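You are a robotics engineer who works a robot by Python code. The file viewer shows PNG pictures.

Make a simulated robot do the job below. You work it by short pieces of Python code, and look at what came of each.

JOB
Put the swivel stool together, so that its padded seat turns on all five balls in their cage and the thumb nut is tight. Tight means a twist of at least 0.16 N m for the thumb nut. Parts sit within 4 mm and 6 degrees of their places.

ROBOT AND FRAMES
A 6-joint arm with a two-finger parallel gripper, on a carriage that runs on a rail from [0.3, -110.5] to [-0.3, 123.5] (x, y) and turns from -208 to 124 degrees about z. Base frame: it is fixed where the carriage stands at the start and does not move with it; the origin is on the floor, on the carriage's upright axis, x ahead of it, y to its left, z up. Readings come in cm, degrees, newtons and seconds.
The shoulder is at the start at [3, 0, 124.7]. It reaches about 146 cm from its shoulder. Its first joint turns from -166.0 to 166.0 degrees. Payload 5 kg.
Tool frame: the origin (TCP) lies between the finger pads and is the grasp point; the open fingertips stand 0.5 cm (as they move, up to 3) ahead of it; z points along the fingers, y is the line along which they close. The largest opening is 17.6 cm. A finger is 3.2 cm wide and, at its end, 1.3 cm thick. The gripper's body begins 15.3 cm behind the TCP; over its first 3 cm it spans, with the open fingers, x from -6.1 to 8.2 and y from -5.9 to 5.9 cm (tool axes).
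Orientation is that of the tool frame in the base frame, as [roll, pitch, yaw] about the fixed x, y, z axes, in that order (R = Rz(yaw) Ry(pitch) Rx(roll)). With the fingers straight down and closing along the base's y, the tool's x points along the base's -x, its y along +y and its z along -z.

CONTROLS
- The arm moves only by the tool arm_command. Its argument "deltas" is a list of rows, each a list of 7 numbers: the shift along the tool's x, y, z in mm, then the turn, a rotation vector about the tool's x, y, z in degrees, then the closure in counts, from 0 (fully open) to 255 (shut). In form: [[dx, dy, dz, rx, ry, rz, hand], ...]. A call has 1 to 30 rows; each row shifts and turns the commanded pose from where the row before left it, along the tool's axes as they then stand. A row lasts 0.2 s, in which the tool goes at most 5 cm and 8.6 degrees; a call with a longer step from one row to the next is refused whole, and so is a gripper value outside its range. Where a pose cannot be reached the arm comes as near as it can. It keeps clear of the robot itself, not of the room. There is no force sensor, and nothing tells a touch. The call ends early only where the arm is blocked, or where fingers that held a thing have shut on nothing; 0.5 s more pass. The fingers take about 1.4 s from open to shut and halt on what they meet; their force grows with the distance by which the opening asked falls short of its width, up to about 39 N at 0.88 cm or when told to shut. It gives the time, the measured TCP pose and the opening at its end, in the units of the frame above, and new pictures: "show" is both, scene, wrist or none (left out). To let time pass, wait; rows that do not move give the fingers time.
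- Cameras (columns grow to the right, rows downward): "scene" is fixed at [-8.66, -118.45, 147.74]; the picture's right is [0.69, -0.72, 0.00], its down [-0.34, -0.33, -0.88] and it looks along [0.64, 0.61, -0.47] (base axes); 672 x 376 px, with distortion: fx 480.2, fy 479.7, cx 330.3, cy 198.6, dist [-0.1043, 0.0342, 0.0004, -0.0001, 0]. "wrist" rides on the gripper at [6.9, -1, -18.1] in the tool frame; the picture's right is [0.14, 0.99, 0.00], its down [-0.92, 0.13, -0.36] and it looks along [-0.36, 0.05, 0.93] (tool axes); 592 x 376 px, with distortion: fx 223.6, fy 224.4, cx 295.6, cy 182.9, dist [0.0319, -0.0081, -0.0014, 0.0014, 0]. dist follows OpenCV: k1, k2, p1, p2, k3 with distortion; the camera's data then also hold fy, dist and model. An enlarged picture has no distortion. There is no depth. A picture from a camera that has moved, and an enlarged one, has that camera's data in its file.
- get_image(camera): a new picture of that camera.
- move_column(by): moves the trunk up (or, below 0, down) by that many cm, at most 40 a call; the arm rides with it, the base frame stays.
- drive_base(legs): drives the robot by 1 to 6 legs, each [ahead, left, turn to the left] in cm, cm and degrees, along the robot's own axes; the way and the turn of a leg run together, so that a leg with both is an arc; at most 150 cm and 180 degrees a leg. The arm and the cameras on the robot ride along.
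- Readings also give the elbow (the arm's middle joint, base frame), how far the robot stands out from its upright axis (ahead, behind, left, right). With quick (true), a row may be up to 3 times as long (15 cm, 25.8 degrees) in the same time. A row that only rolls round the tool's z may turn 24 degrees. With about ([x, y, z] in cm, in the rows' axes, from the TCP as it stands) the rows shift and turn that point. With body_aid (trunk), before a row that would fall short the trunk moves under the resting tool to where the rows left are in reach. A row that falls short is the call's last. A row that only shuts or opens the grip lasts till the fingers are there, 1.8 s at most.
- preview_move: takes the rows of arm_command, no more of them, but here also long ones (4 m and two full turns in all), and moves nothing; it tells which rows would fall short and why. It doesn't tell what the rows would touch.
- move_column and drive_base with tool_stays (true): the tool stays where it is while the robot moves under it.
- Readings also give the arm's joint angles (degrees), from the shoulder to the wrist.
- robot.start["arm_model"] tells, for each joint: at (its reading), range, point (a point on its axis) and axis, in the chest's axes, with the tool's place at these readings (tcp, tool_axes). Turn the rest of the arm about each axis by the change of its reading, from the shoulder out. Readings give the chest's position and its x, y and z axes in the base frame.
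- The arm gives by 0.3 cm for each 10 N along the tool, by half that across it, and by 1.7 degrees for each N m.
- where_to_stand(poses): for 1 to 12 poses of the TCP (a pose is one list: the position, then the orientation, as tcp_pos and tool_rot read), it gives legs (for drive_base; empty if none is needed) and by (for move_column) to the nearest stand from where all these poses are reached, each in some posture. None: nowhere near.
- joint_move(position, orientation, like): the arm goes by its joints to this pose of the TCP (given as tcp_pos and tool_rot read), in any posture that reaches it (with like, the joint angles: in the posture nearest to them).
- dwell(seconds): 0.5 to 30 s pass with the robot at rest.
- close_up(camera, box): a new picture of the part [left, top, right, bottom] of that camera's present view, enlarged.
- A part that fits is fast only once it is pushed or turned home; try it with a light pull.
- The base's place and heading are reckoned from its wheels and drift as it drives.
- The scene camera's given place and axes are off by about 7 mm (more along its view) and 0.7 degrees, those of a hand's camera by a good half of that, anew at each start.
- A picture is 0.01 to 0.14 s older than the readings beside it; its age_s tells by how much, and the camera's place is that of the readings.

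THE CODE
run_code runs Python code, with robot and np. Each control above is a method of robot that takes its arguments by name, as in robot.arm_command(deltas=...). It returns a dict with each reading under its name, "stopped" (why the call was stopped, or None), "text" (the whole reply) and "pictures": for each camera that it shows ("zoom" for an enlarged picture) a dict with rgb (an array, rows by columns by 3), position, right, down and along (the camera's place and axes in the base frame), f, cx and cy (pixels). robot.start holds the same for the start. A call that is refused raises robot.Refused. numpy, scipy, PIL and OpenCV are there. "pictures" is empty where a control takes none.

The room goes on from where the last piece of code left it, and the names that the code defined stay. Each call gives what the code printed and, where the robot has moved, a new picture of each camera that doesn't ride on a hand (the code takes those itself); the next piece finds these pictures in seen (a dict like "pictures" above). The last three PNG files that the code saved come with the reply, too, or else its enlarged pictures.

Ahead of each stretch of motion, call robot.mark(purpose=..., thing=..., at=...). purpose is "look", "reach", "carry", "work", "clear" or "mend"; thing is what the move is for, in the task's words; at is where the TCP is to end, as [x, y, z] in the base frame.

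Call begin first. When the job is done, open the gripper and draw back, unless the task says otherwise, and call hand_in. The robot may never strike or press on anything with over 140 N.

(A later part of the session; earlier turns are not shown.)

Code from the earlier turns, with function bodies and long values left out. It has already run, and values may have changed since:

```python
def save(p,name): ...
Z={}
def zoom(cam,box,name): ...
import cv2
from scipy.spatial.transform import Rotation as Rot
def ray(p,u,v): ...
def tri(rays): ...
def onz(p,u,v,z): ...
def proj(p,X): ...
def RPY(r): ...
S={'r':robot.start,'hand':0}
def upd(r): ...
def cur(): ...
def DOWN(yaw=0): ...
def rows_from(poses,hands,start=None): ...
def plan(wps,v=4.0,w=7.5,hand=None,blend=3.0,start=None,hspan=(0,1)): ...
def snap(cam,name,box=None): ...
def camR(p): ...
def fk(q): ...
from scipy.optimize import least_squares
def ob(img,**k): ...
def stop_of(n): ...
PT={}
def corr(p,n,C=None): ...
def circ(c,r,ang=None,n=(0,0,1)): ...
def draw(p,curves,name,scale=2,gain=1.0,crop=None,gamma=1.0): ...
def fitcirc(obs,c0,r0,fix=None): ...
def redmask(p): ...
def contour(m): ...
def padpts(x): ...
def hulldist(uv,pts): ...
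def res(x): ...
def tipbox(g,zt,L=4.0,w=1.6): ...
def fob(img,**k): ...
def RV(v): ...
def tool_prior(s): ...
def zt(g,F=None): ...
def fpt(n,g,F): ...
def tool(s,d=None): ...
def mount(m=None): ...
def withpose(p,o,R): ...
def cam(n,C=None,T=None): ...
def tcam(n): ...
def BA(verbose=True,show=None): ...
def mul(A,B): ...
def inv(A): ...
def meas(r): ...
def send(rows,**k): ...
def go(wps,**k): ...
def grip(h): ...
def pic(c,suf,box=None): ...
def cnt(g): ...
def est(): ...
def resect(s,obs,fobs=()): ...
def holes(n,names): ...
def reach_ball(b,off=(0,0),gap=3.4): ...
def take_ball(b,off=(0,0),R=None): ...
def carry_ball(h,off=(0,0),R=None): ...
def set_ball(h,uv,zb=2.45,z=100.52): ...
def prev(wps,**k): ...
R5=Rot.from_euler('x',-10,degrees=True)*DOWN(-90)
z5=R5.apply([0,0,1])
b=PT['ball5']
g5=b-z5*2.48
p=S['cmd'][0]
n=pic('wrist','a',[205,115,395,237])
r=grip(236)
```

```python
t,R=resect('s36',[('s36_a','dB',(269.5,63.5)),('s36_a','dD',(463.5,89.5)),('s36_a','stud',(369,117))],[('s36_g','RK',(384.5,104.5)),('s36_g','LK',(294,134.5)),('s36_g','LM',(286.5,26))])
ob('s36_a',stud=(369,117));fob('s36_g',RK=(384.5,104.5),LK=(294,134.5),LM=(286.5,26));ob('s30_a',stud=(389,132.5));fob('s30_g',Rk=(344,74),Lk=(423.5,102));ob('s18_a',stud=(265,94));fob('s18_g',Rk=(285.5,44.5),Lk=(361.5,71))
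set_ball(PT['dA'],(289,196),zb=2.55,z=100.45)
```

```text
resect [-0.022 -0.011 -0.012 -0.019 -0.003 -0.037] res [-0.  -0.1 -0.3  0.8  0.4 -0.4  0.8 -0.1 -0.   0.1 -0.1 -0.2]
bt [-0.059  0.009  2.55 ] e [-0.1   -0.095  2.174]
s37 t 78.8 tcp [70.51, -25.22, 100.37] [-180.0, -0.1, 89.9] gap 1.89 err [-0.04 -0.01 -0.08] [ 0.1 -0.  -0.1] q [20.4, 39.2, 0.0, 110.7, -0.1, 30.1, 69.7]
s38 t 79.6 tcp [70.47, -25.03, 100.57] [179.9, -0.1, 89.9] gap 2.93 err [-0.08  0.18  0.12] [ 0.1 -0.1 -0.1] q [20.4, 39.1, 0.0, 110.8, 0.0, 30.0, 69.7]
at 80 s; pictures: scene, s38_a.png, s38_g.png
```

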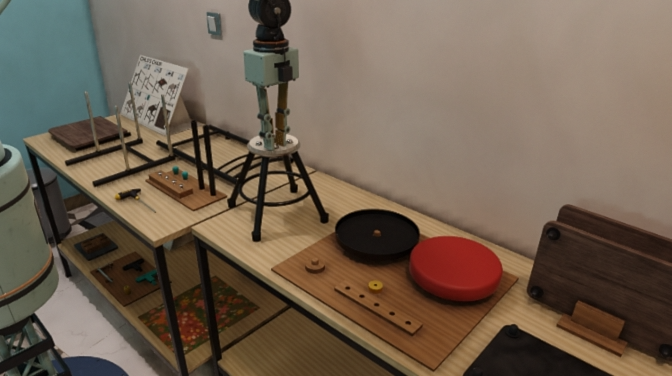

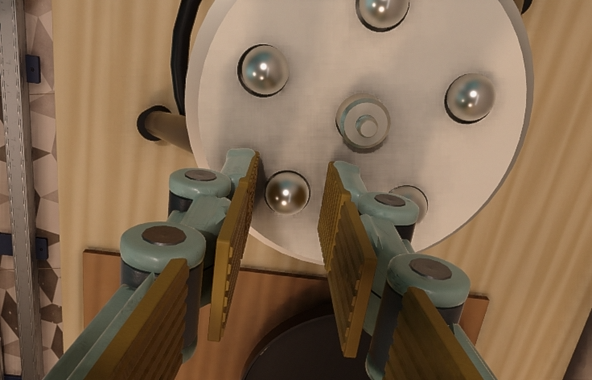

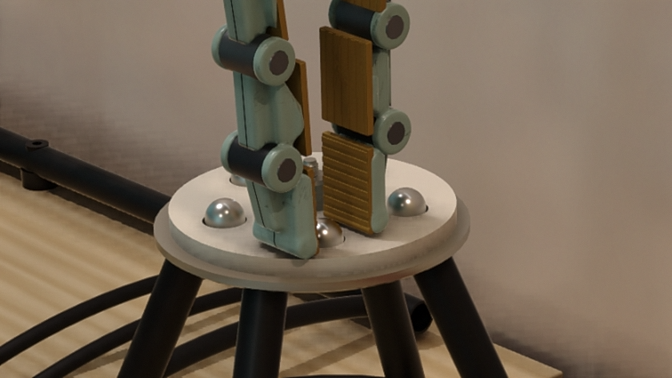

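```python
BA(show=['nut','stud','peg','bc1','cA'])
print('rim',fitcirc([(cam('pan'),[(77.5,175),(585,205),(315,52),(350,326)]),(cam('s1_e'),[(84,205),(489,210),(290,368.5),(288,35)]),(cam('s2_c'),[(20,250),(563.5,270),(285,54.5)])],PT['peg'],11.4))
print('floor',fitcirc([(cam('pan'),[(310,83)]),(cam('s1_e'),[(288,344.5)])],[80.7,-53.7,76.9],11.2,{0:80.7,1:-53.7,3:11.2}))
print('bottom',fitcirc([(cam('pan'),[(360,359.5)])],[80.7,-53.7,76.6],11.45,{0:80.7,1:-53.7,3:11.45}))
print('hole',onz(cam('pan'),305.5,206,77.0),onz(cam('pan'),351.5,207,77.0),onz(cam('pan'),329,219,77.0))
cc=np.array([80.7,-53.7,0])
draw(cam('s27_c'),[circ(cc+[0,0,78.5],11.45),circ(cc+[0,0,77.],11.2),circ(cc+[0,0,76.7],11.45),circ(cc+[0,0,77],1.07,np.arange(0,360,15))],'a.png',gamma=.45)
draw(cam('s2_c'),[circ(cc+[0,0,78.5],11.45),circ(cc+[0,0,77.],11.2),circ(cc+[0,0,76.7],11.45),circ(cc+[0,0,77],1.07,np.arange(0,360,15))],'b.png',gamma=.45);
```

```text
scene [-0.46   0.01   0.265 -0.811 -0.204 -0.875] [0.171 0.136 0.177 0.066 0.091 0.066]
mount [ 0.455 -0.066 -0.1    0.117 -0.436  0.087] [0.037 0.028 0.051 0.066 0.097 0.046]
fing [1.59  1.732 1.774 4.449 1.726 1.901 9.455 0.013 9.135] [0.012 0.022 0.025 0.047 0.028 0.029 0.048 0.022 0.271]
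s6 [-0.018 -0.036 -0.006 -0.006  0.005 -0.004] [ 72.984 -21.6   100.777] [-179.922   -0.128  179.738]
s8 [ 0.026 -0.032  0.051  0.001  0.001  0.007] [ 73.026 -21.559  98.43 ] [-179.946   -0.119  179.857]
s9 [-0.024  0.003 -0.024  0.009  0.022  0.037] [ 54.227 -38.353  80.382] [ 179.747   -0.251 -179.761]
nut [ 64.572 -66.105  75.909] [0.046 0.041 0.066]
stud [ 72.98  -21.553  99.44 ] [0.038 0.035 0.061]
peg [ 80.714 -53.714  78.003] [0.065 0.045 0.086]
bc1 [ 52.933 -41.847  74.464] [0.043 0.043 0.069]
cA [ 70.338 -25.143  97.321] [0.047 0.045 0.06 ]
rms 0.3771618982466959 [('s8_g', 'stud', array([0.9, 1.9]))]
rim (array([ 80.786, -53.727,  78.526,  11.504]), 0.4810025450868318)
floor (array([ 80.7  , -53.7  ,  77.019,  11.2  ]), 0.4188406680855001)
bottom (array([ 80.7  , -53.7  ,  76.748,  11.45 ]), 2.8028392107248834e-11)
hole [ 80.102 -52.97   77.   ] [ 81.5   -54.542  77.   ] [ 79.99  -54.416  77.   ]
at 80 s; pictures: a.png, b.png
```

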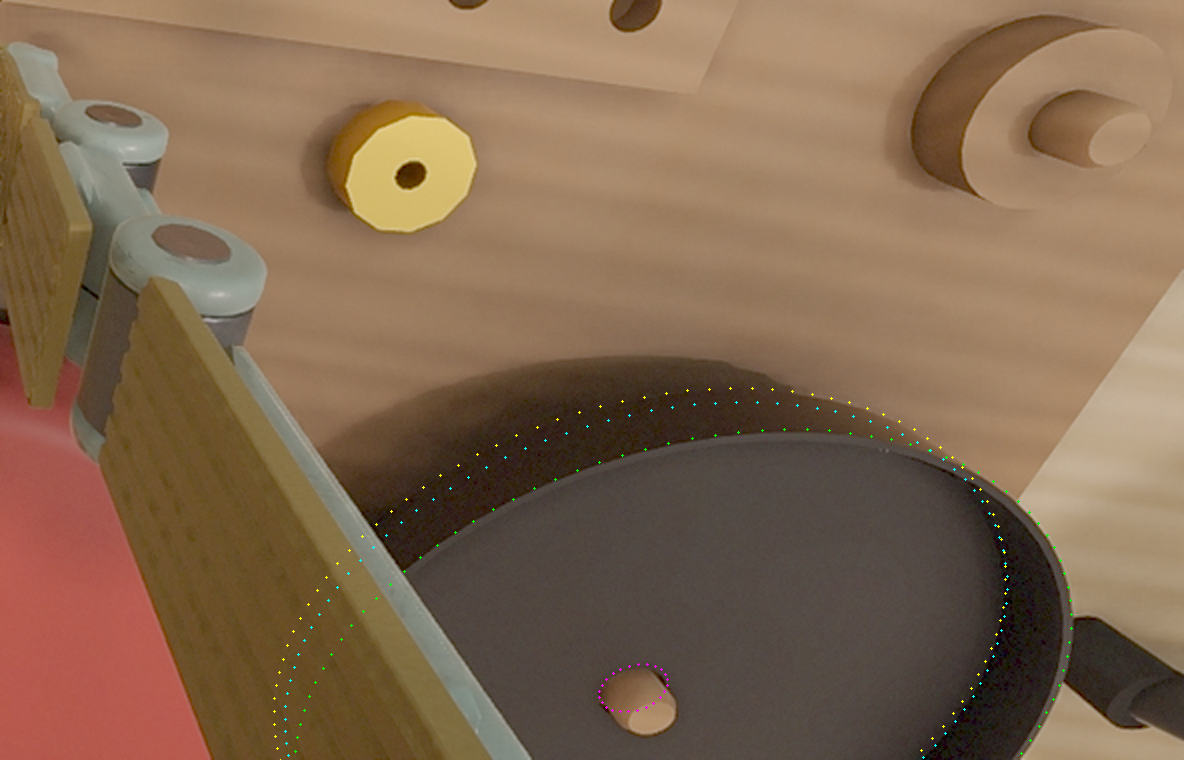

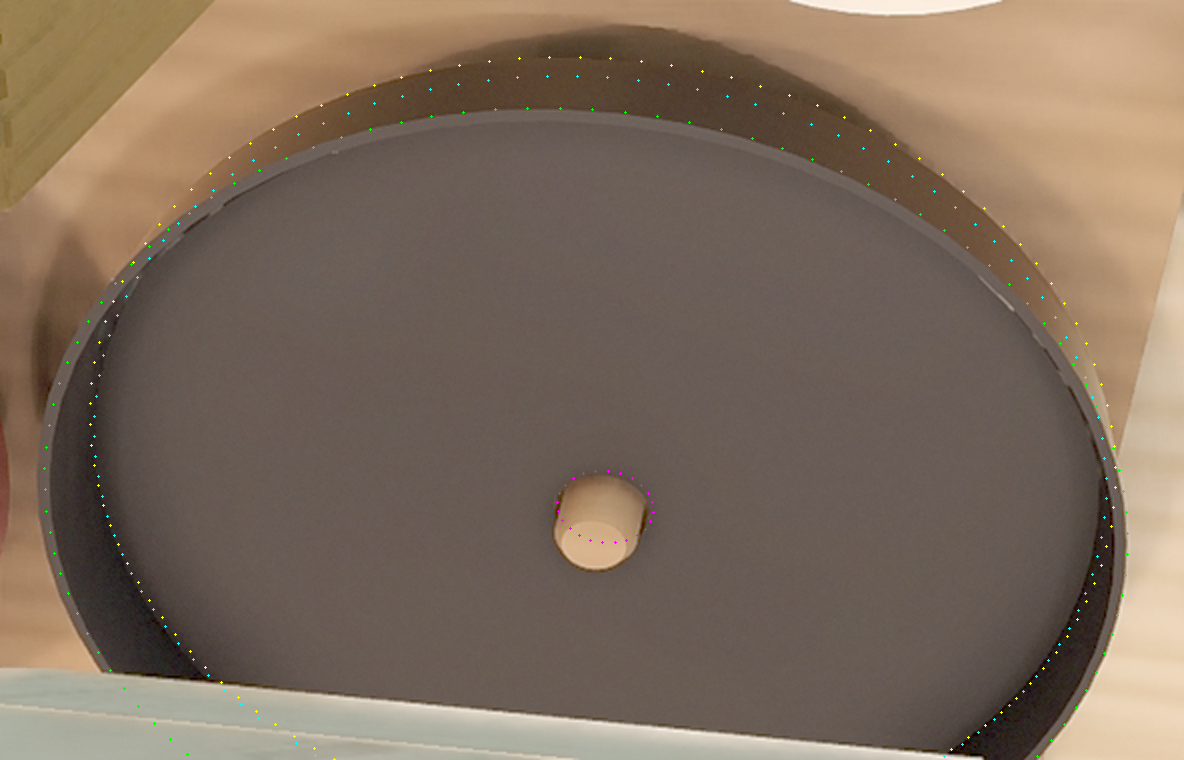

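```python
p=S['cmd'][0];RP=DOWN(-90)
robot.mark(purpose='reach',thing='seat pan',at=[69.5,-53.73,79.95])
go([([p[0],p[1],106],RP),([69.55,-53.73,102],RP),([69.55,-53.73,83],RP)],blend=10,hand=cnt(1.6),hspan=(0.3,0.7))
n=pic('wrist','a',[225,75,545,281]);PC=np.array([80.78,-53.73,0])
draw(cam(n),[circ(PC+[0,0,78.52],11.5),circ(PC+[0,0,77.],11.2),circ(PC+[0,0,77],1.07,np.arange(0,360,15))],'a.png',gamma=.45)
pic('scene','g',[322,200,434,263]);pic('scene','h',[222,108,334,171]);
```

```text
s39 t 83.1 tcp [69.5, -53.66, 83.24] [179.9, -0.2, 90.0] gap 1.65 err [-0.05  0.07  0.24] [ 0.2 -0.1 -0. ] q [39.0, 58.5, 0.0, 91.1, 0.2, 30.3, 50.8]
at 83 s; pictures: scene, a.png, s39_g.png, s39_h.png
```

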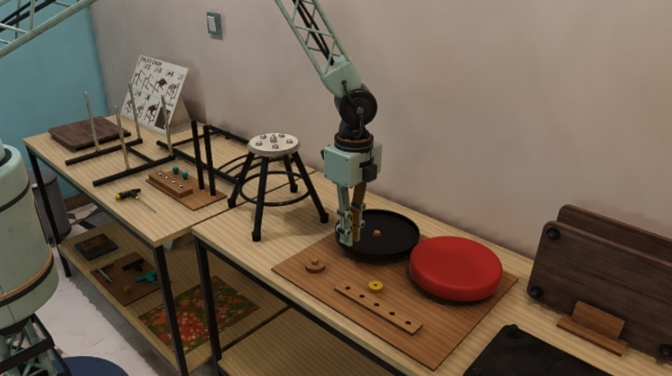

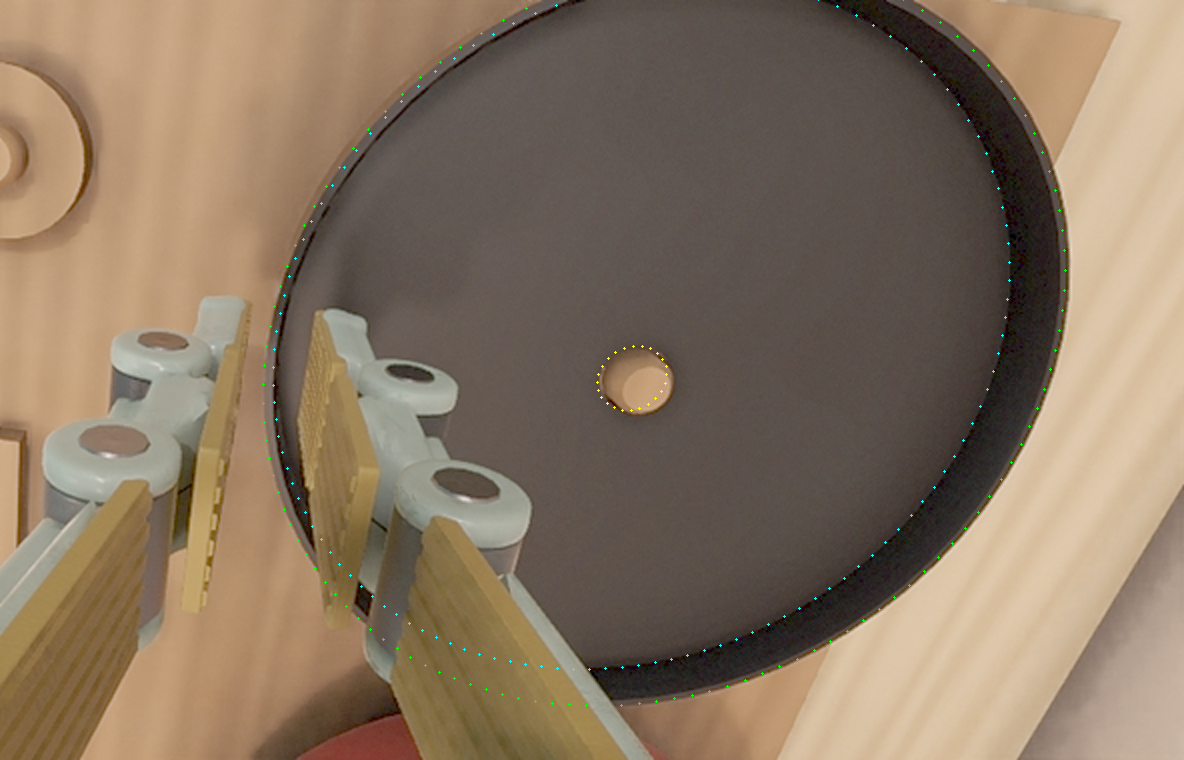

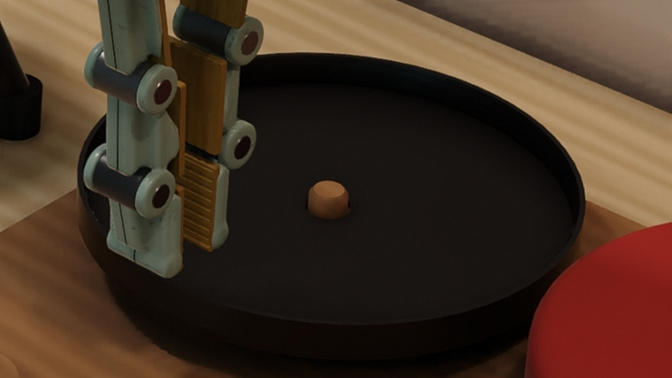

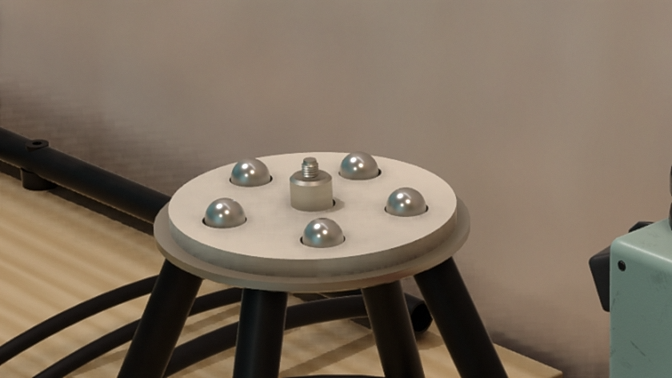

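```python
t,R=resect('s39',[('s39_a','peg',(324,194.5))],[('s39_g','RK',(242.5,148)),('s39_g','LK',(161,196)),('s39_g','LM',(162.5,92)),('s39_g','RM',(249.5,42))]);print(t,R.as_euler('xyz',degrees=True))
e=t-S['cmd'][0]
go([(np.array([69.48,-53.73,79.9])-e,RP)],v=1.5)
grip(255)
n=pic('wrist','a',[225,75,545,281]);draw(cam(n),[circ(PC+[0,0,78.52],11.5),circ(PC+[0,0,77.],11.2),circ(PC+[0,0,77],1.07,np.arange(0,360,15))],'a.png',gamma=.45)
pic('scene','g',[322,200,434,263]);
```

```text
resect [-0.095 -0.033 -0.057 -0.005  0.048 -0.001] res [-0.8 -0.2 -0.4 -0.4 -0.1 -0.2  0.2 -0.2 -0.   0.8]
[ 69.441 -53.637  83.167] [179.976  -0.185  89.968]
s40 t 84.2 tcp [69.53, -53.81, 80.14] [179.7, -0.1, 90.1] gap 1.65 err [-0.06  0.01  0.41] [ 0.1 -0.3  0.1] q [39.0, 60.8, 0.0, 90.5, 0.3, 28.5, 50.7]
s41 t 85.0 tcp [69.56, -53.79, 80.09] [179.7, -0.1, 90.2] gap 0.53 err [-0.03  0.03  0.36] [ 0.1 -0.3  0.2] q [39.0, 60.9, 0.0, 90.4, 0.3, 28.5, 50.5]
at 85 s; pictures: scene, s41_a.png, a.png, s41_g.png
```

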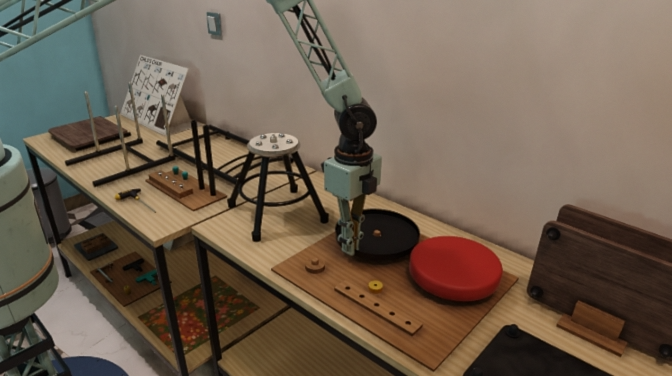

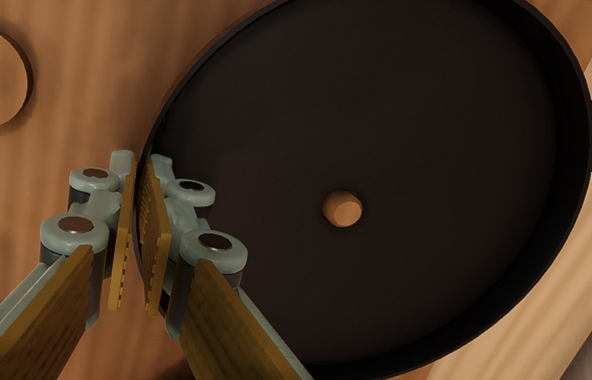

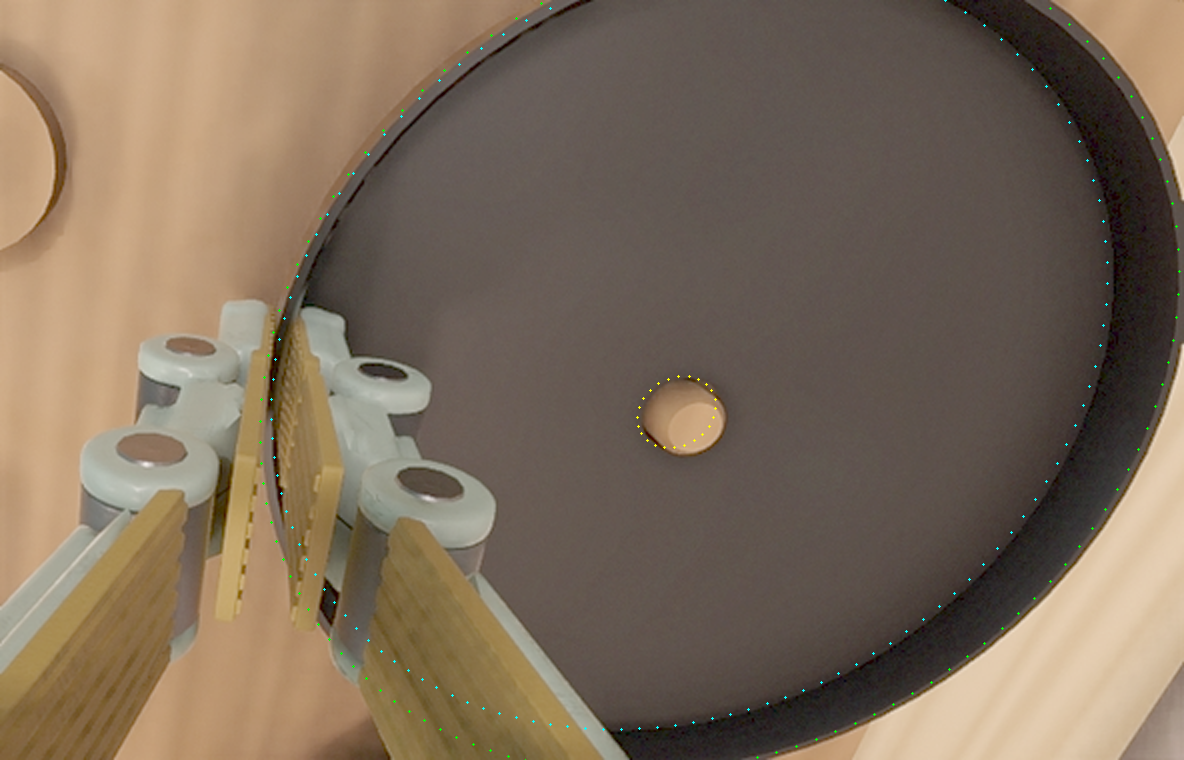

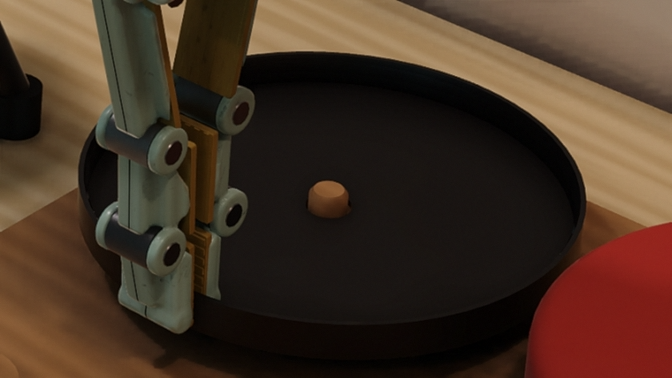

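```python
p=S['cmd'][0]
robot.mark(purpose='carry',thing='seat pan',at=[61.7,-21.55,101.6])
go([(p+[0,0,5],RP)],v=1.0)
n=pic('wrist','a',[225,60,565,280]);draw(cam(n),[],'a.png',gamma=.45)
pic('scene','g',[315,180,445,253]);
```

```text
s42 t 86.6 tcp [69.47, -53.85, 84.8] [-179.4, 0.0, 90.0] gap 0.74 err [-0.12 -0.03  0.07] [ 0.   0.6 -0. ] q [38.9, 57.5, 0.0, 90.7, -0.8, 32.3, 51.7]
at 87 s; pictures: scene, s42_a.png, a.png, s42_g.png
```

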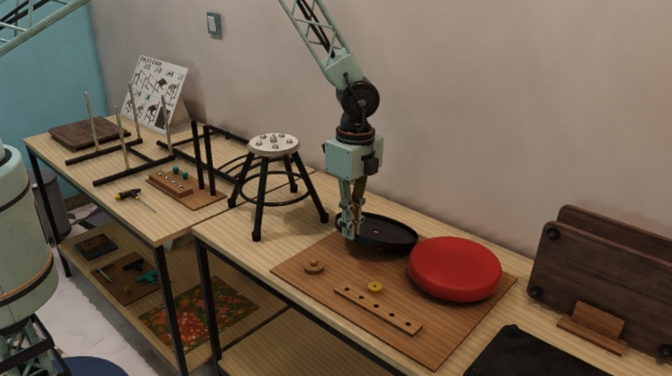

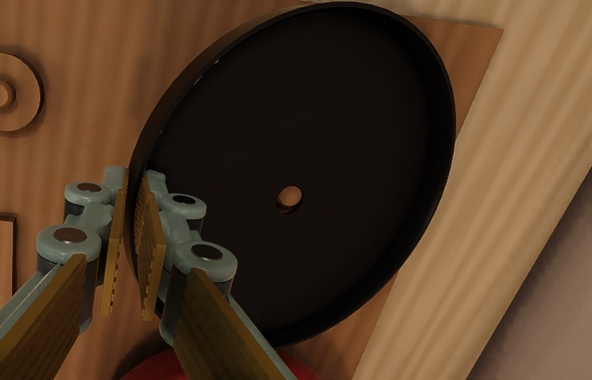

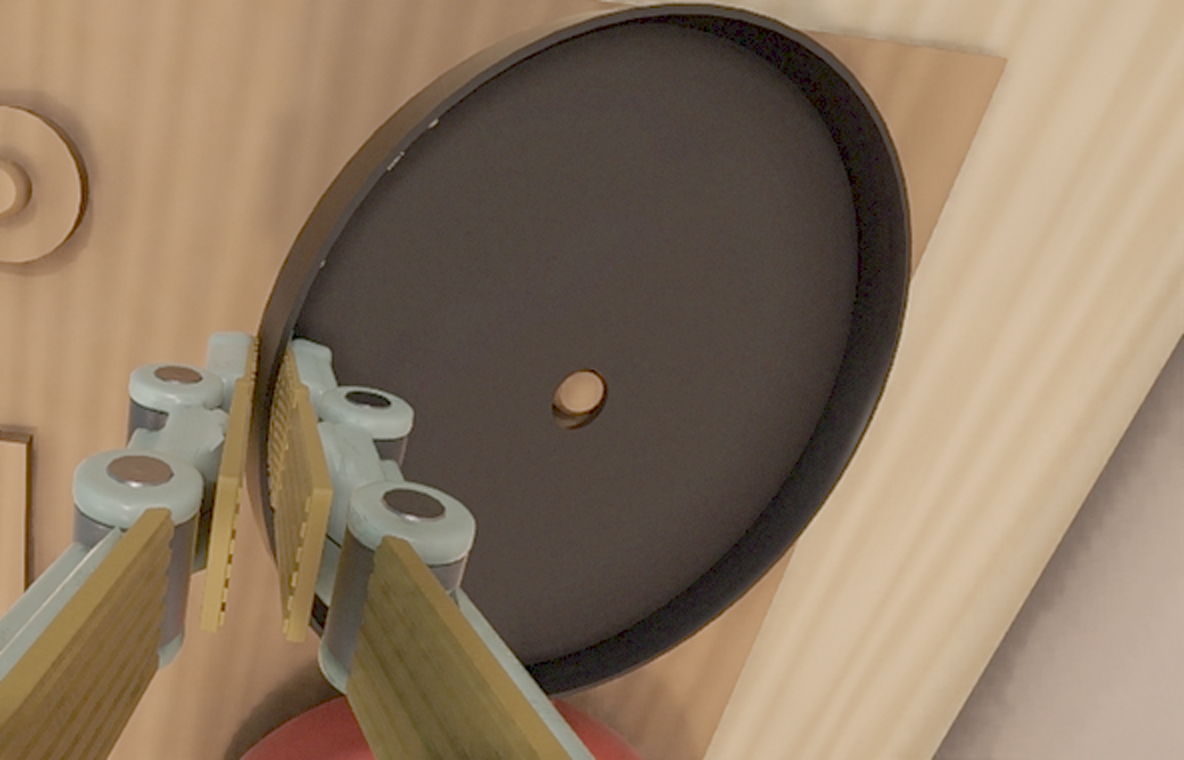

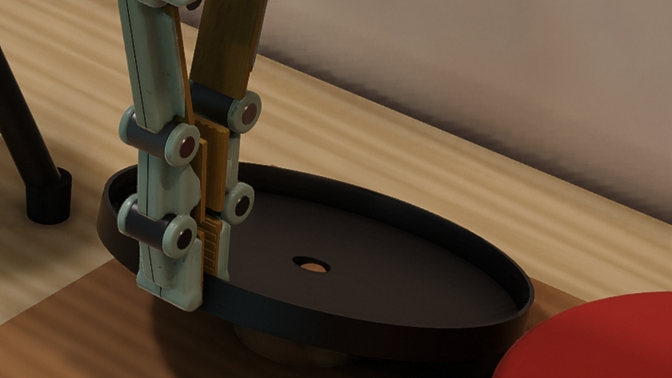

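```python
def cdist(C,pts):
    pts=np.array(pts,float);i=np.minimum(np.argmin(np.linalg.norm(C[None]-pts[:,None],axis=2),1),len(C)-2);t=C[i+1]-C[i];t/=np.linalg.norm(t,axis=1)[:,None];d=pts-C[i];return t[:,0]*d[:,1]-t[:,1]*d[:,0]
A1=np.arange(0,360.1,1.)
def nrm(x): return RV(np.array([x[3],x[4],0])).apply([0,0,1])
def pancurves(x,ang=A1):
    n=nrm(x);c=np.array(x[:3]);return dict(rim=circ(c+1.52*n,11.5,ang,n),floor=circ(c,11.2,ang,n),hole=circ(c,1.07,ang,n),bot=circ(c-.3*n,11.5,ang,n))
def fitpan(obs,x0):
    def res(x):
        C=pancurves(x);return np.concatenate([(proj(p,x[:3])[0]-pts)*2 if k=='c' else cdist(proj(p,C[k]),pts) for p,k,pts in obs])
    s=least_squares(res,x0,loss='soft_l1',f_scale=1,diff_step=1e-6);print('pan',s.x,'res',np.round(s.fun,1));return s.x
t,R=resect('s42',[('s42_a','peg',(290,196))],[('s42_g','RK',(241,207)),('s42_g','LK',(185,239)),('s42_g','LM',(188,147.5)),('s42_g','RM',(248.5,114))]);print(t,R.as_euler('xyz',degrees=True))
x=fitpan([(cam('s42_a'),'rim',[(456,125),(345,1.5),(131,205),(275,347.5),(400,268),(200,62)]),(cam('s42_a'),'c',np.array([290,199.5])),(cam('s42_g'),'c',np.array([311.5,264.5])),(cam('s42_g'),'rim',[(534.5,293),(102,190),(420,335),(400,194)])],[80,-53.7,79,0.1,15])
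PX=x
draw(cam('s42_a'),pancurves(x,np.arange(0,360,5)).values(),'a.png',gamma=.45);draw(cam('s42_g'),pancurves(x,np.arange(0,360,5)).values(),'b.png',gamma=.45)
n=pic('wrist','b',[265,140,345,240]);draw(cam(n),[],'c.png',gamma=.45);
n=pic('wrist','a2',[225,60,565,280]);print(np.abs(Z[n]['rgb'].astype(int)-Z['s42_a']['rgb']).mean())
import os;os.remove(n+'.png');os.remove('s42_b.png')
```

```text
resect [ 0.2    0.131 -0.071 -0.028 -0.405 -0.06 ] res [ 5.   2.3  2.4 -2.1  1.  -1.1  0.4 -0.9  1.9 -1.2]
[ 69.686 -53.734  84.734] [-179.713   -0.048   89.953]
pan [ 80.145 -53.7    78.359   0.445  15.247] res [-0.3 -0.8 -4.3  0.6  0.4  1.2 -5.4 -2.9  0.9 -0.  -0.3  2.2  2.2 -0.8]
1.331930120910384
at 87 s; pictures: a.png, b.png, c.png
```

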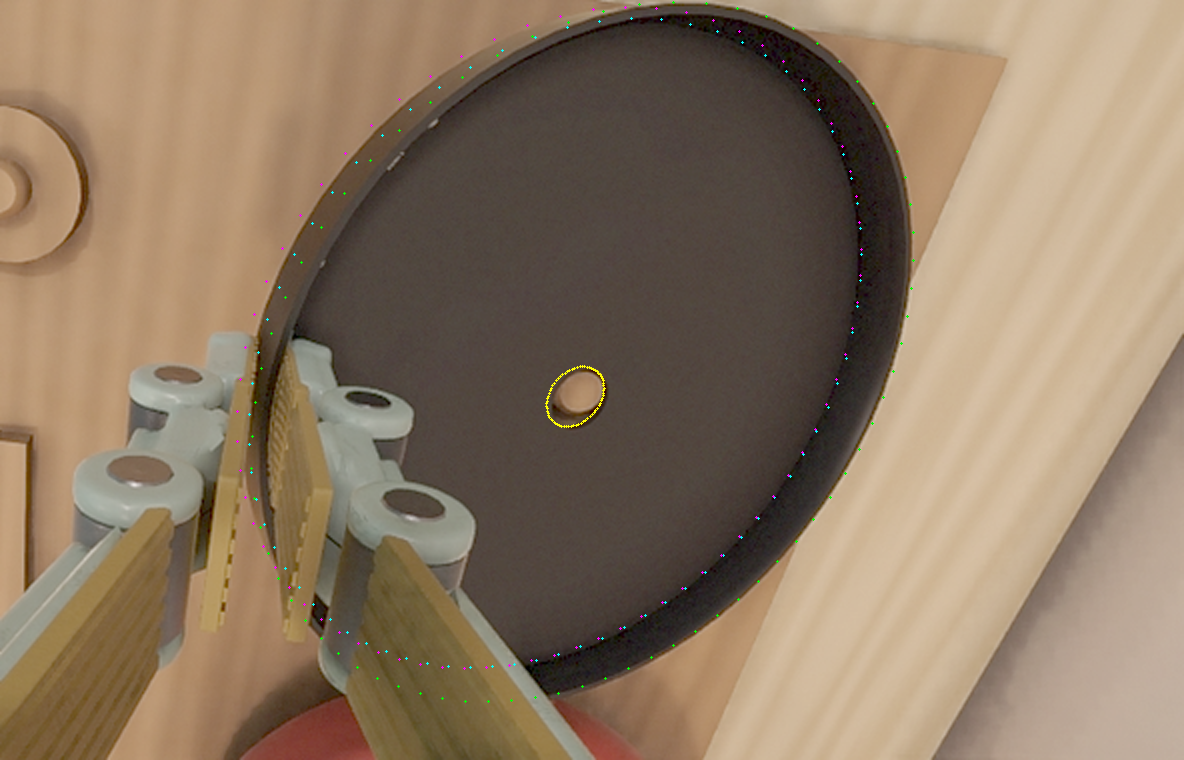

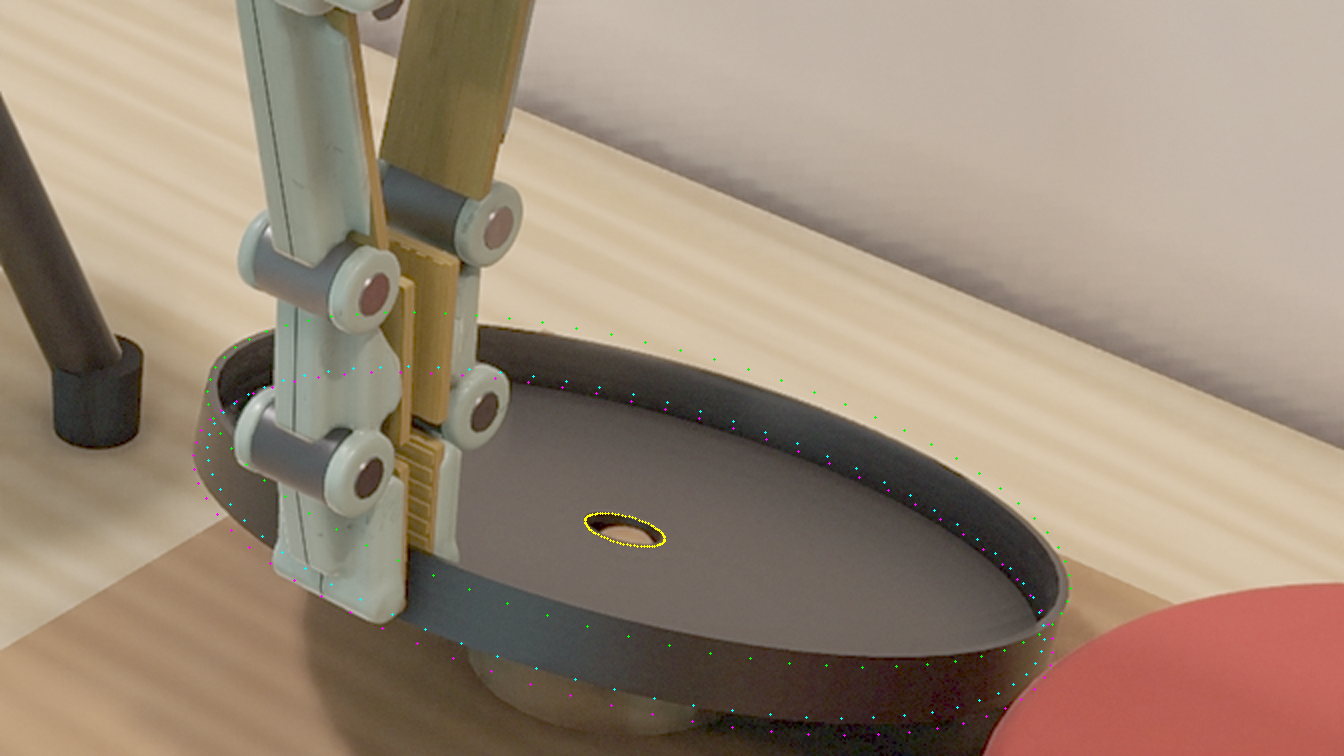

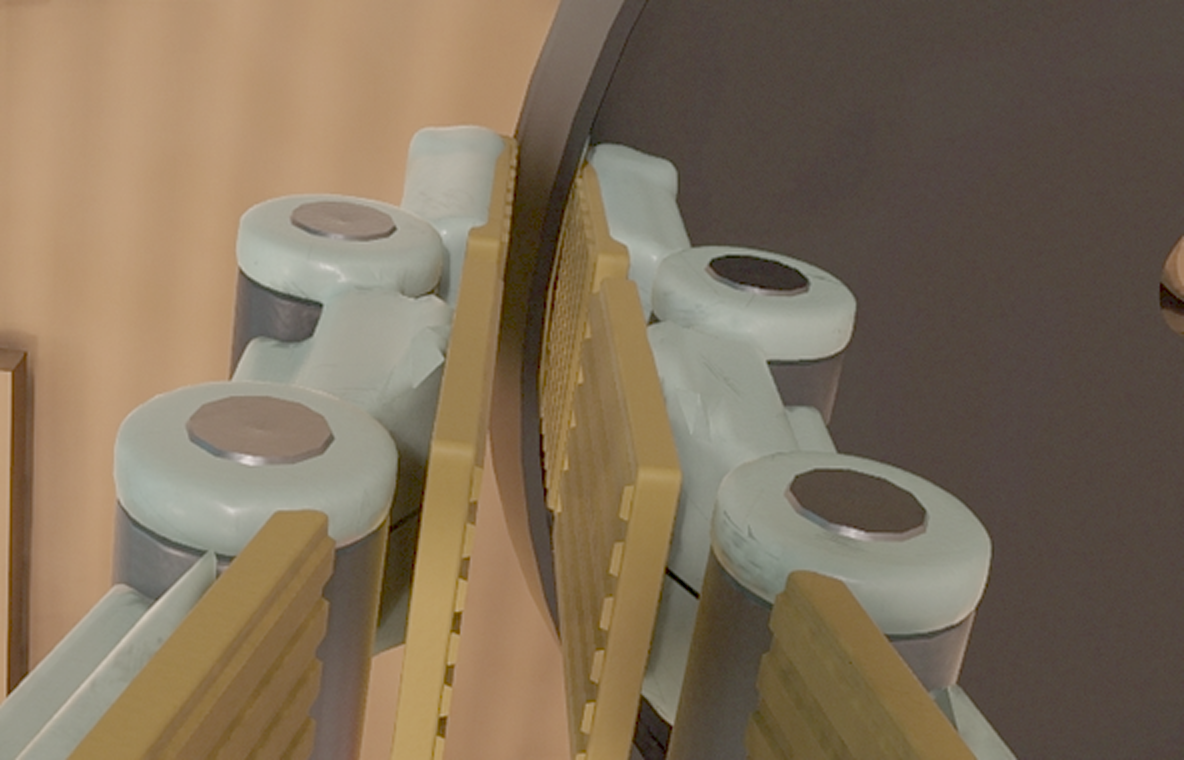

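```python
t,R=resect('s42',[],[('s42_g','RK',(242,206.5)),('s42_g','LK',(184.5,239)),('s42_g','LM',(187,147)),('s42_g','RM',(249,113.5))]);print(t,R.as_euler('xyz',degrees=True))
x=fitpan([(cam('s42_a'),'rim',[(456,125),(345,1.5),(275,347.5),(400,268),(200,69)]),(cam('s42_a'),'floor',[(429,125)]),(cam('s42_a'),'c',np.array([290,199.5])),(cam('s42_g'),'c',np.array([311.5,264.5])),(cam('s42_g'),'rim',[(534.5,293),(102,190),(440,331),(400,199.5)])],PX);PX=x
pic('scene','h',[335,215,425,266]);pic('scene','i',[255,235,367,298])
print('corner now',onz(cam('s42_a'),503.5,29,74.5),'before',onz(cam('s39_a'),560,10.5,74.5))
draw(cam('s42_h'),list(pancurves(x,np.arange(0,360,5)).values())+[circ([80.1,-53.7,74.5],4.2),circ([80.1,-53.7,78],.65)],'a.png',gamma=.45);
```

```text
resect [-0.06   0.052 -0.024 -0.012 -0.006  0.   ] res [ 0.4 -0.5 -0.  -0.1  0.1  0.1  0.5  0.2]
[ 69.425 -53.813  84.782] [-179.314   -0.064   90.013]
pan [ 79.96  -53.796  78.467   0.28   16.92 ] res [-0.2 -0.3 -1.5  0.3  0.6 -1.1 -0.7 -0.2 -0.4  0.6  0.5  1.8  0.6 -0.2]
corner now [ 92.188 -41.523  74.5  ] before [ 92.86  -41.713  74.5  ]
at 87 s; pictures: s42_h.png, s42_i.png, a.png
```

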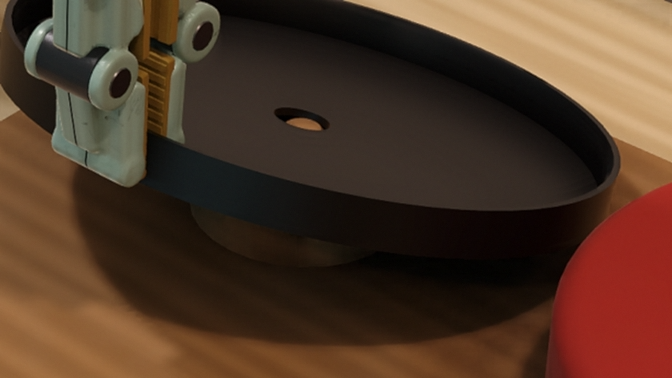

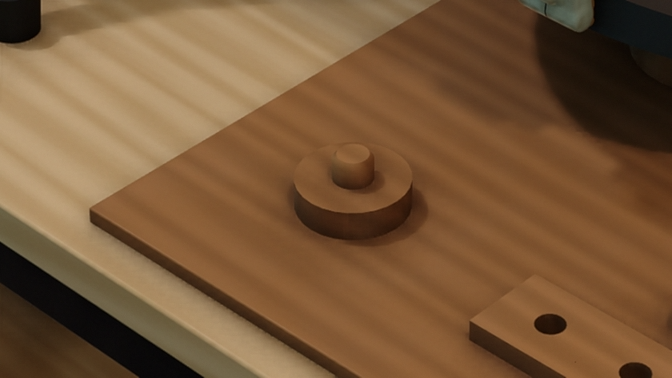

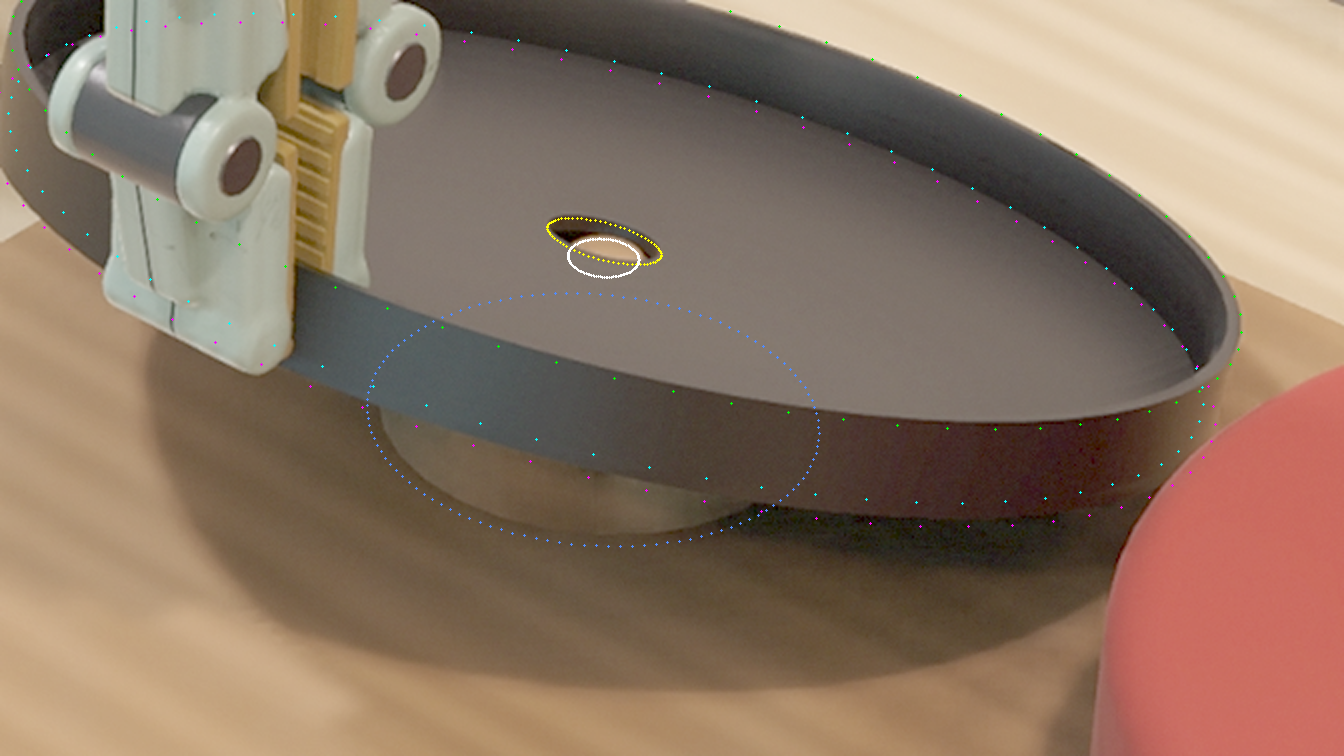

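```python
pic('scene','j',[325,260,437,323]);pic('scene','k',[398,230,528,310])
def shift(n0,n1,uv,z,w=22):
    g0=Z[n0]['rgb'];g1=Z[n1]['rgb'];u,v=int(uv[0]),int(uv[1]);T=g0[v-w:v+w,u-w:u+w];m=22
    y0,x0=max(v-w-m,0),max(u-w-m,0);r=cv2.matchTemplate(g1[y0:v+w+m,x0:u+w+m],T,cv2.TM_CCOEFF_NORMED);_,mx,_,(i,j)=cv2.minMaxLoc(r)
    f=lambda a,b,c:(a-c)/(2*(a-2*b+c));du=x0+i+f(*r[j,i-1:i+2])-(u-w);dv=y0+j+f(*r[j-1:j+2,i])-(v-w)
    a=onz(cam(n0),uv[0],uv[1],z);b=onz(cam(n1),uv[0]+du,uv[1]+dv,z);print(round(mx,2),a,b-a);return a,b
prs=[shift('cage','s42_i',(99,200),74.5),shift('nut','s42_j',(221,214),75.6),shift('nut','s42_j',(400,319),75.6),shift('pad','s42_k',(596,223),74.5)]
shift('nut','s42_j',(302,148),75.9,w=30)
def rigid(prs):
    A=np.array([a[:2] for a,b in prs]);B=np.array([b[:2] for a,b in prs]);a0,b0=A.mean(0),B.mean(0);A=A-a0;B=B-b0
    th=np.arctan2((A[:,0]*B[:,1]-A[:,1]*B[:,0]).sum(),(A*B).sum());Q=Rot.from_euler('z',th);print('turn',np.degrees(th))
    return lambda X:Q.apply(np.array(X)-[*a0,0])+[*b0,0]
BM=rigid(prs);PEG=BM(PT['peg']);print('peg now',PEG)
```

```text
0.97 [ 52.908 -41.911  74.5  ] [-0.702 -0.246  0.   ]
0.99 [ 59.479 -66.088  75.6  ] [-0.446 -0.189  0.   ]
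0.99 [ 59.492 -74.727  75.6  ] [-0.35  -0.184  0.   ]
0.99 [ 93.023 -89.665  74.5  ] [-0.192  0.18   0.   ]
0.97 [ 64.576 -66.095  75.9  ] [-0.44 -0.12  0.  ]
turn 0.6152338397327523
peg now [ 80.137 -53.669  78.003]
at 87 s; pictures: s42_j.png, s42_k.png
```

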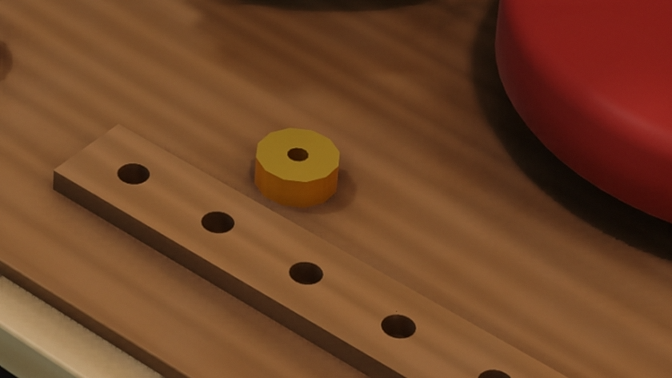

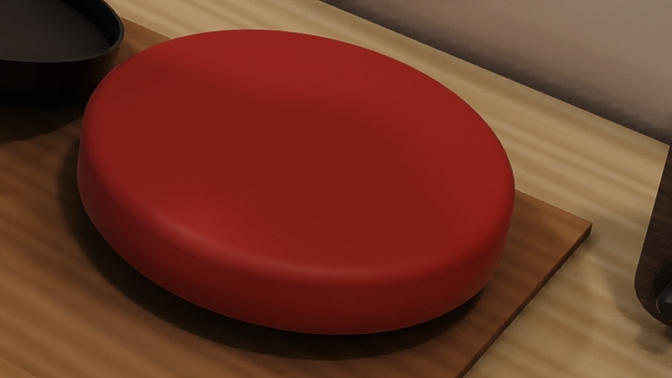

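```python
def RY(a): return Rot.from_euler('y',a,degrees=True)
p0,R0=S['cmd'];h0=PX[:3].copy();h1=np.array([80.16,-53.70,77.02]);wps=[]
for s in np.linspace(0,1,9)[1:]:
    Q=RY(-16.4*s);h=h0+(h1-h0)*np.array([min(1,2.5*s),min(1,2.5*s),s]);wps.append((h+Q.apply(p0-h0),Q*R0))
print(wps[-1][0])
robot.mark(purpose='mend',thing='seat pan',at=list(wps[-1][0]))
go(wps,v=0.8,w=2.5,blend=0)
n=pic('wrist','a',[225,40,565,260]);draw(cam(n),[],'a.png',gamma=.45)
n=pic('scene','g',[315,195,435,263]);draw(cam(n),pancurves([80.14,-53.67,77.0,0,0],np.arange(0,360,5)).values(),'b.png',gamma=.45);
```

```text
[ 68.442 -53.728  80.103]
s43 t 89.4 tcp [68.23, -53.83, 80.2] [163.7, 0.0, 90.0] gap 0.74 err [-0.21 -0.1   0.1 ] [ 0.   0.1 -0. ] q [43.9, 58.3, 0.0, 102.3, 56.3, 13.4, -8.2]
at 89 s; pictures: scene, a.png, s43_g.png, b.png
```

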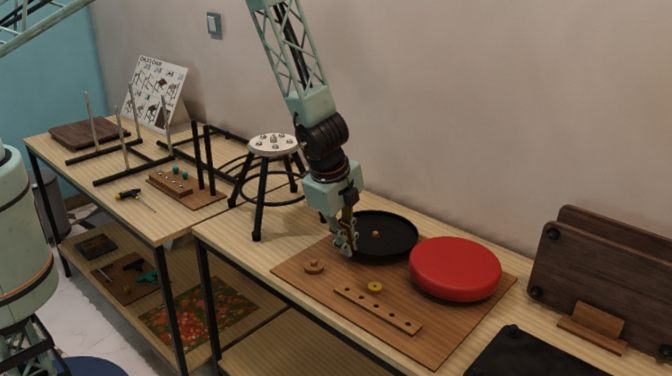

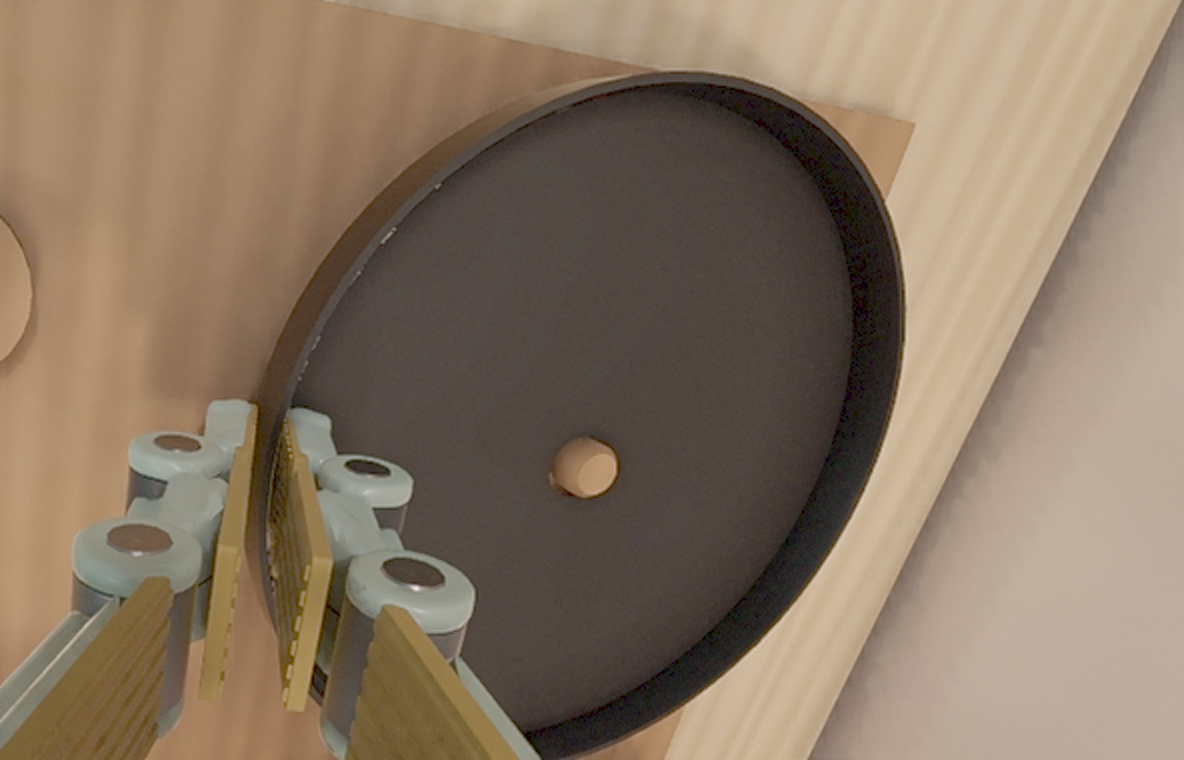

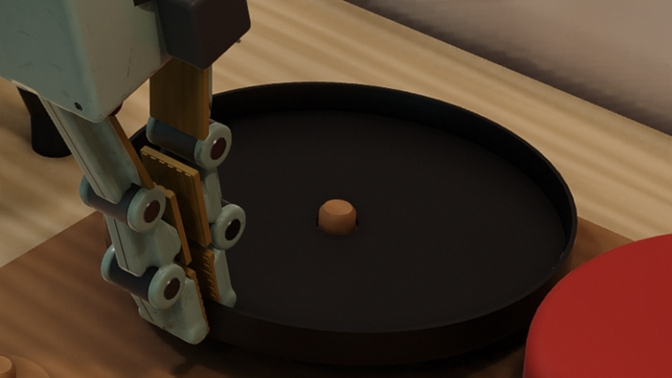

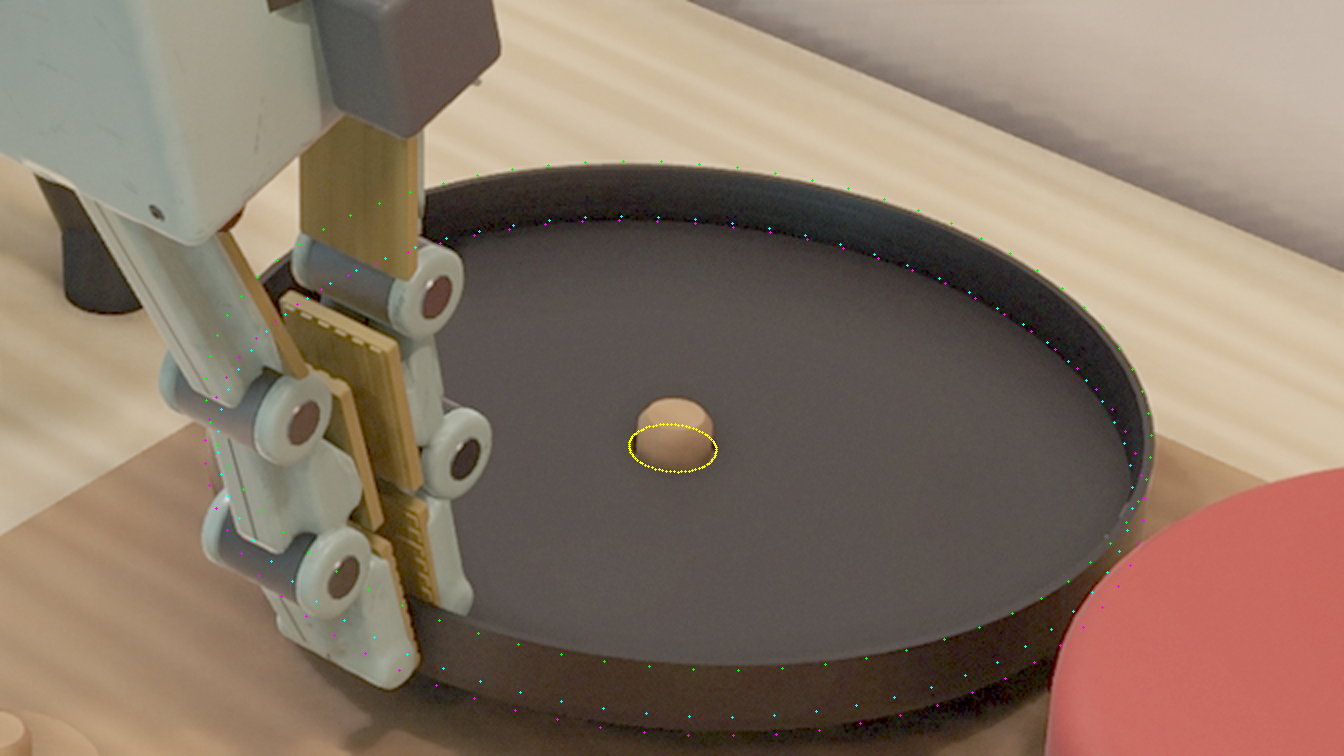

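```python
CH=np.array([0,0,124.7]);JI=[0,1,3,4,5,6]
def ik(p,R,q0):
    def res(x):
        q=np.zeros(7);q[JI]=x;a,B=fk(q);return np.concatenate([a+CH-p,(B*R.inv()).as_rotvec()*30])
    s=least_squares(res,np.array(q0,float)[JI]);q=np.zeros(7);q[JI]=s.x;return q,np.abs(s.fun).max()
def jpath(wps,q0=None,start=None,every=3,**k):
    st=start or S['cmd'];rows=plan(wps,start=st,**k);q=np.array(S['r']['joint angles'] if q0 is None else q0);c=st
    for i,w in enumerate(rows):
        c=mul(c,(np.array(w[:3])/10,RV(np.array(w[3:6]))));q1,e=ik(c[0],c[1],q)
        if i%every==0 or i==len(rows)-1 or np.abs(q1-q).max()>20: print(i,np.round(c[0],1),np.round(q1[JI]),'step',round(np.abs(q1-q).max()),'' if e<0.01 else 'ERR')
        q=q1
    return q,c
R35=RY(-35)*DOWN(-90);cv=R35.apply([0,1,0]);tv=R35.apply([0,0,1]);print(cv,tv)
t,R=resect('s43',[],[('s43_g','RK',(232.5,229)),('s43_g','LK',(171,289)),('s43_g','LM',(151.5,211)),('s43_g','RM',(218,148))]);print(t,t-S['cmd'][0])
PX=fitpan([(cam('s43_a'),'rim',[(453,155),(342,35),(400,298),(200,101)]),(cam('s43_a'),'floor',[(426,155)]),(cam('s43_g'),'c',np.array([337,224.5])),(cam('s43_g'),'rim',[(577.5,220),(320,81.5),(360,336)])],[80.1,-53.7,77,.1,.1])
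B=PX[:3]+[-11.5,0,-0.28];G=B+0.72*cv-2.3*tv;print(G)
d=np.array([72.98,-21.55,98.6])-PX[:3]
jpath([(G,R35),(G+[0,0,27],R35),(G+d+[0,0,5],R35),(G+d,R35)]);
```

```text
[0.819 0.    0.574] [ 0.574  0.    -0.819]
resect [-0.085  0.046 -0.054 -0.002 -0.009 -0.009] res [ 0.2 -0.2  0.5 -0.5  0.   0.1  0.2 -0.1]
[ 68.185 -53.749  80.15 ] [-0.257 -0.022  0.047]
pan [ 80.132 -53.746  76.966  -0.136  -0.004] res [ 0.1  0.5 -0.2  0.4 -1.1 -0.1  0.6  0.9  0.1  0.4]
[ 67.903 -53.746  78.983]
0 [ 68.3 -53.7  79.9] [ 45.  59. 104.  79.  14. -32.] step 23 
1 [ 68.1 -53.7  79.4] [ 47.  59. 108. 107.  21. -62.] step 31 
3 [ 67.9 -53.7  82.9] [ 50.  58. 111. 116.  29. -73.] step 3 
6 [ 67.9 -53.7  94.7] [ 50.  48. 113. 101.  26. -56.] step 6 
9 [ 67.7 -52.7 105.5] [ 49.  39. 114.  85.  26. -38.] step 4 
12 [ 65.2 -41.7 105.8] [ 44.  34. 127. 106.  25. -56.] step 8 
15 [ 62.7 -30.1 105.7] [ 37.  31. 138. 131.  27. -75.] step 8 
18 [ 60.8 -21.5 102.6] [ 29.  33. 146. 150.  34. -89.] step 5 
19 [ 60.8 -21.5 100.6] [ 29.  35. 146. 152.  37. -92.] step 3
at 89 s; pictures: none, as the robot has not moved
```

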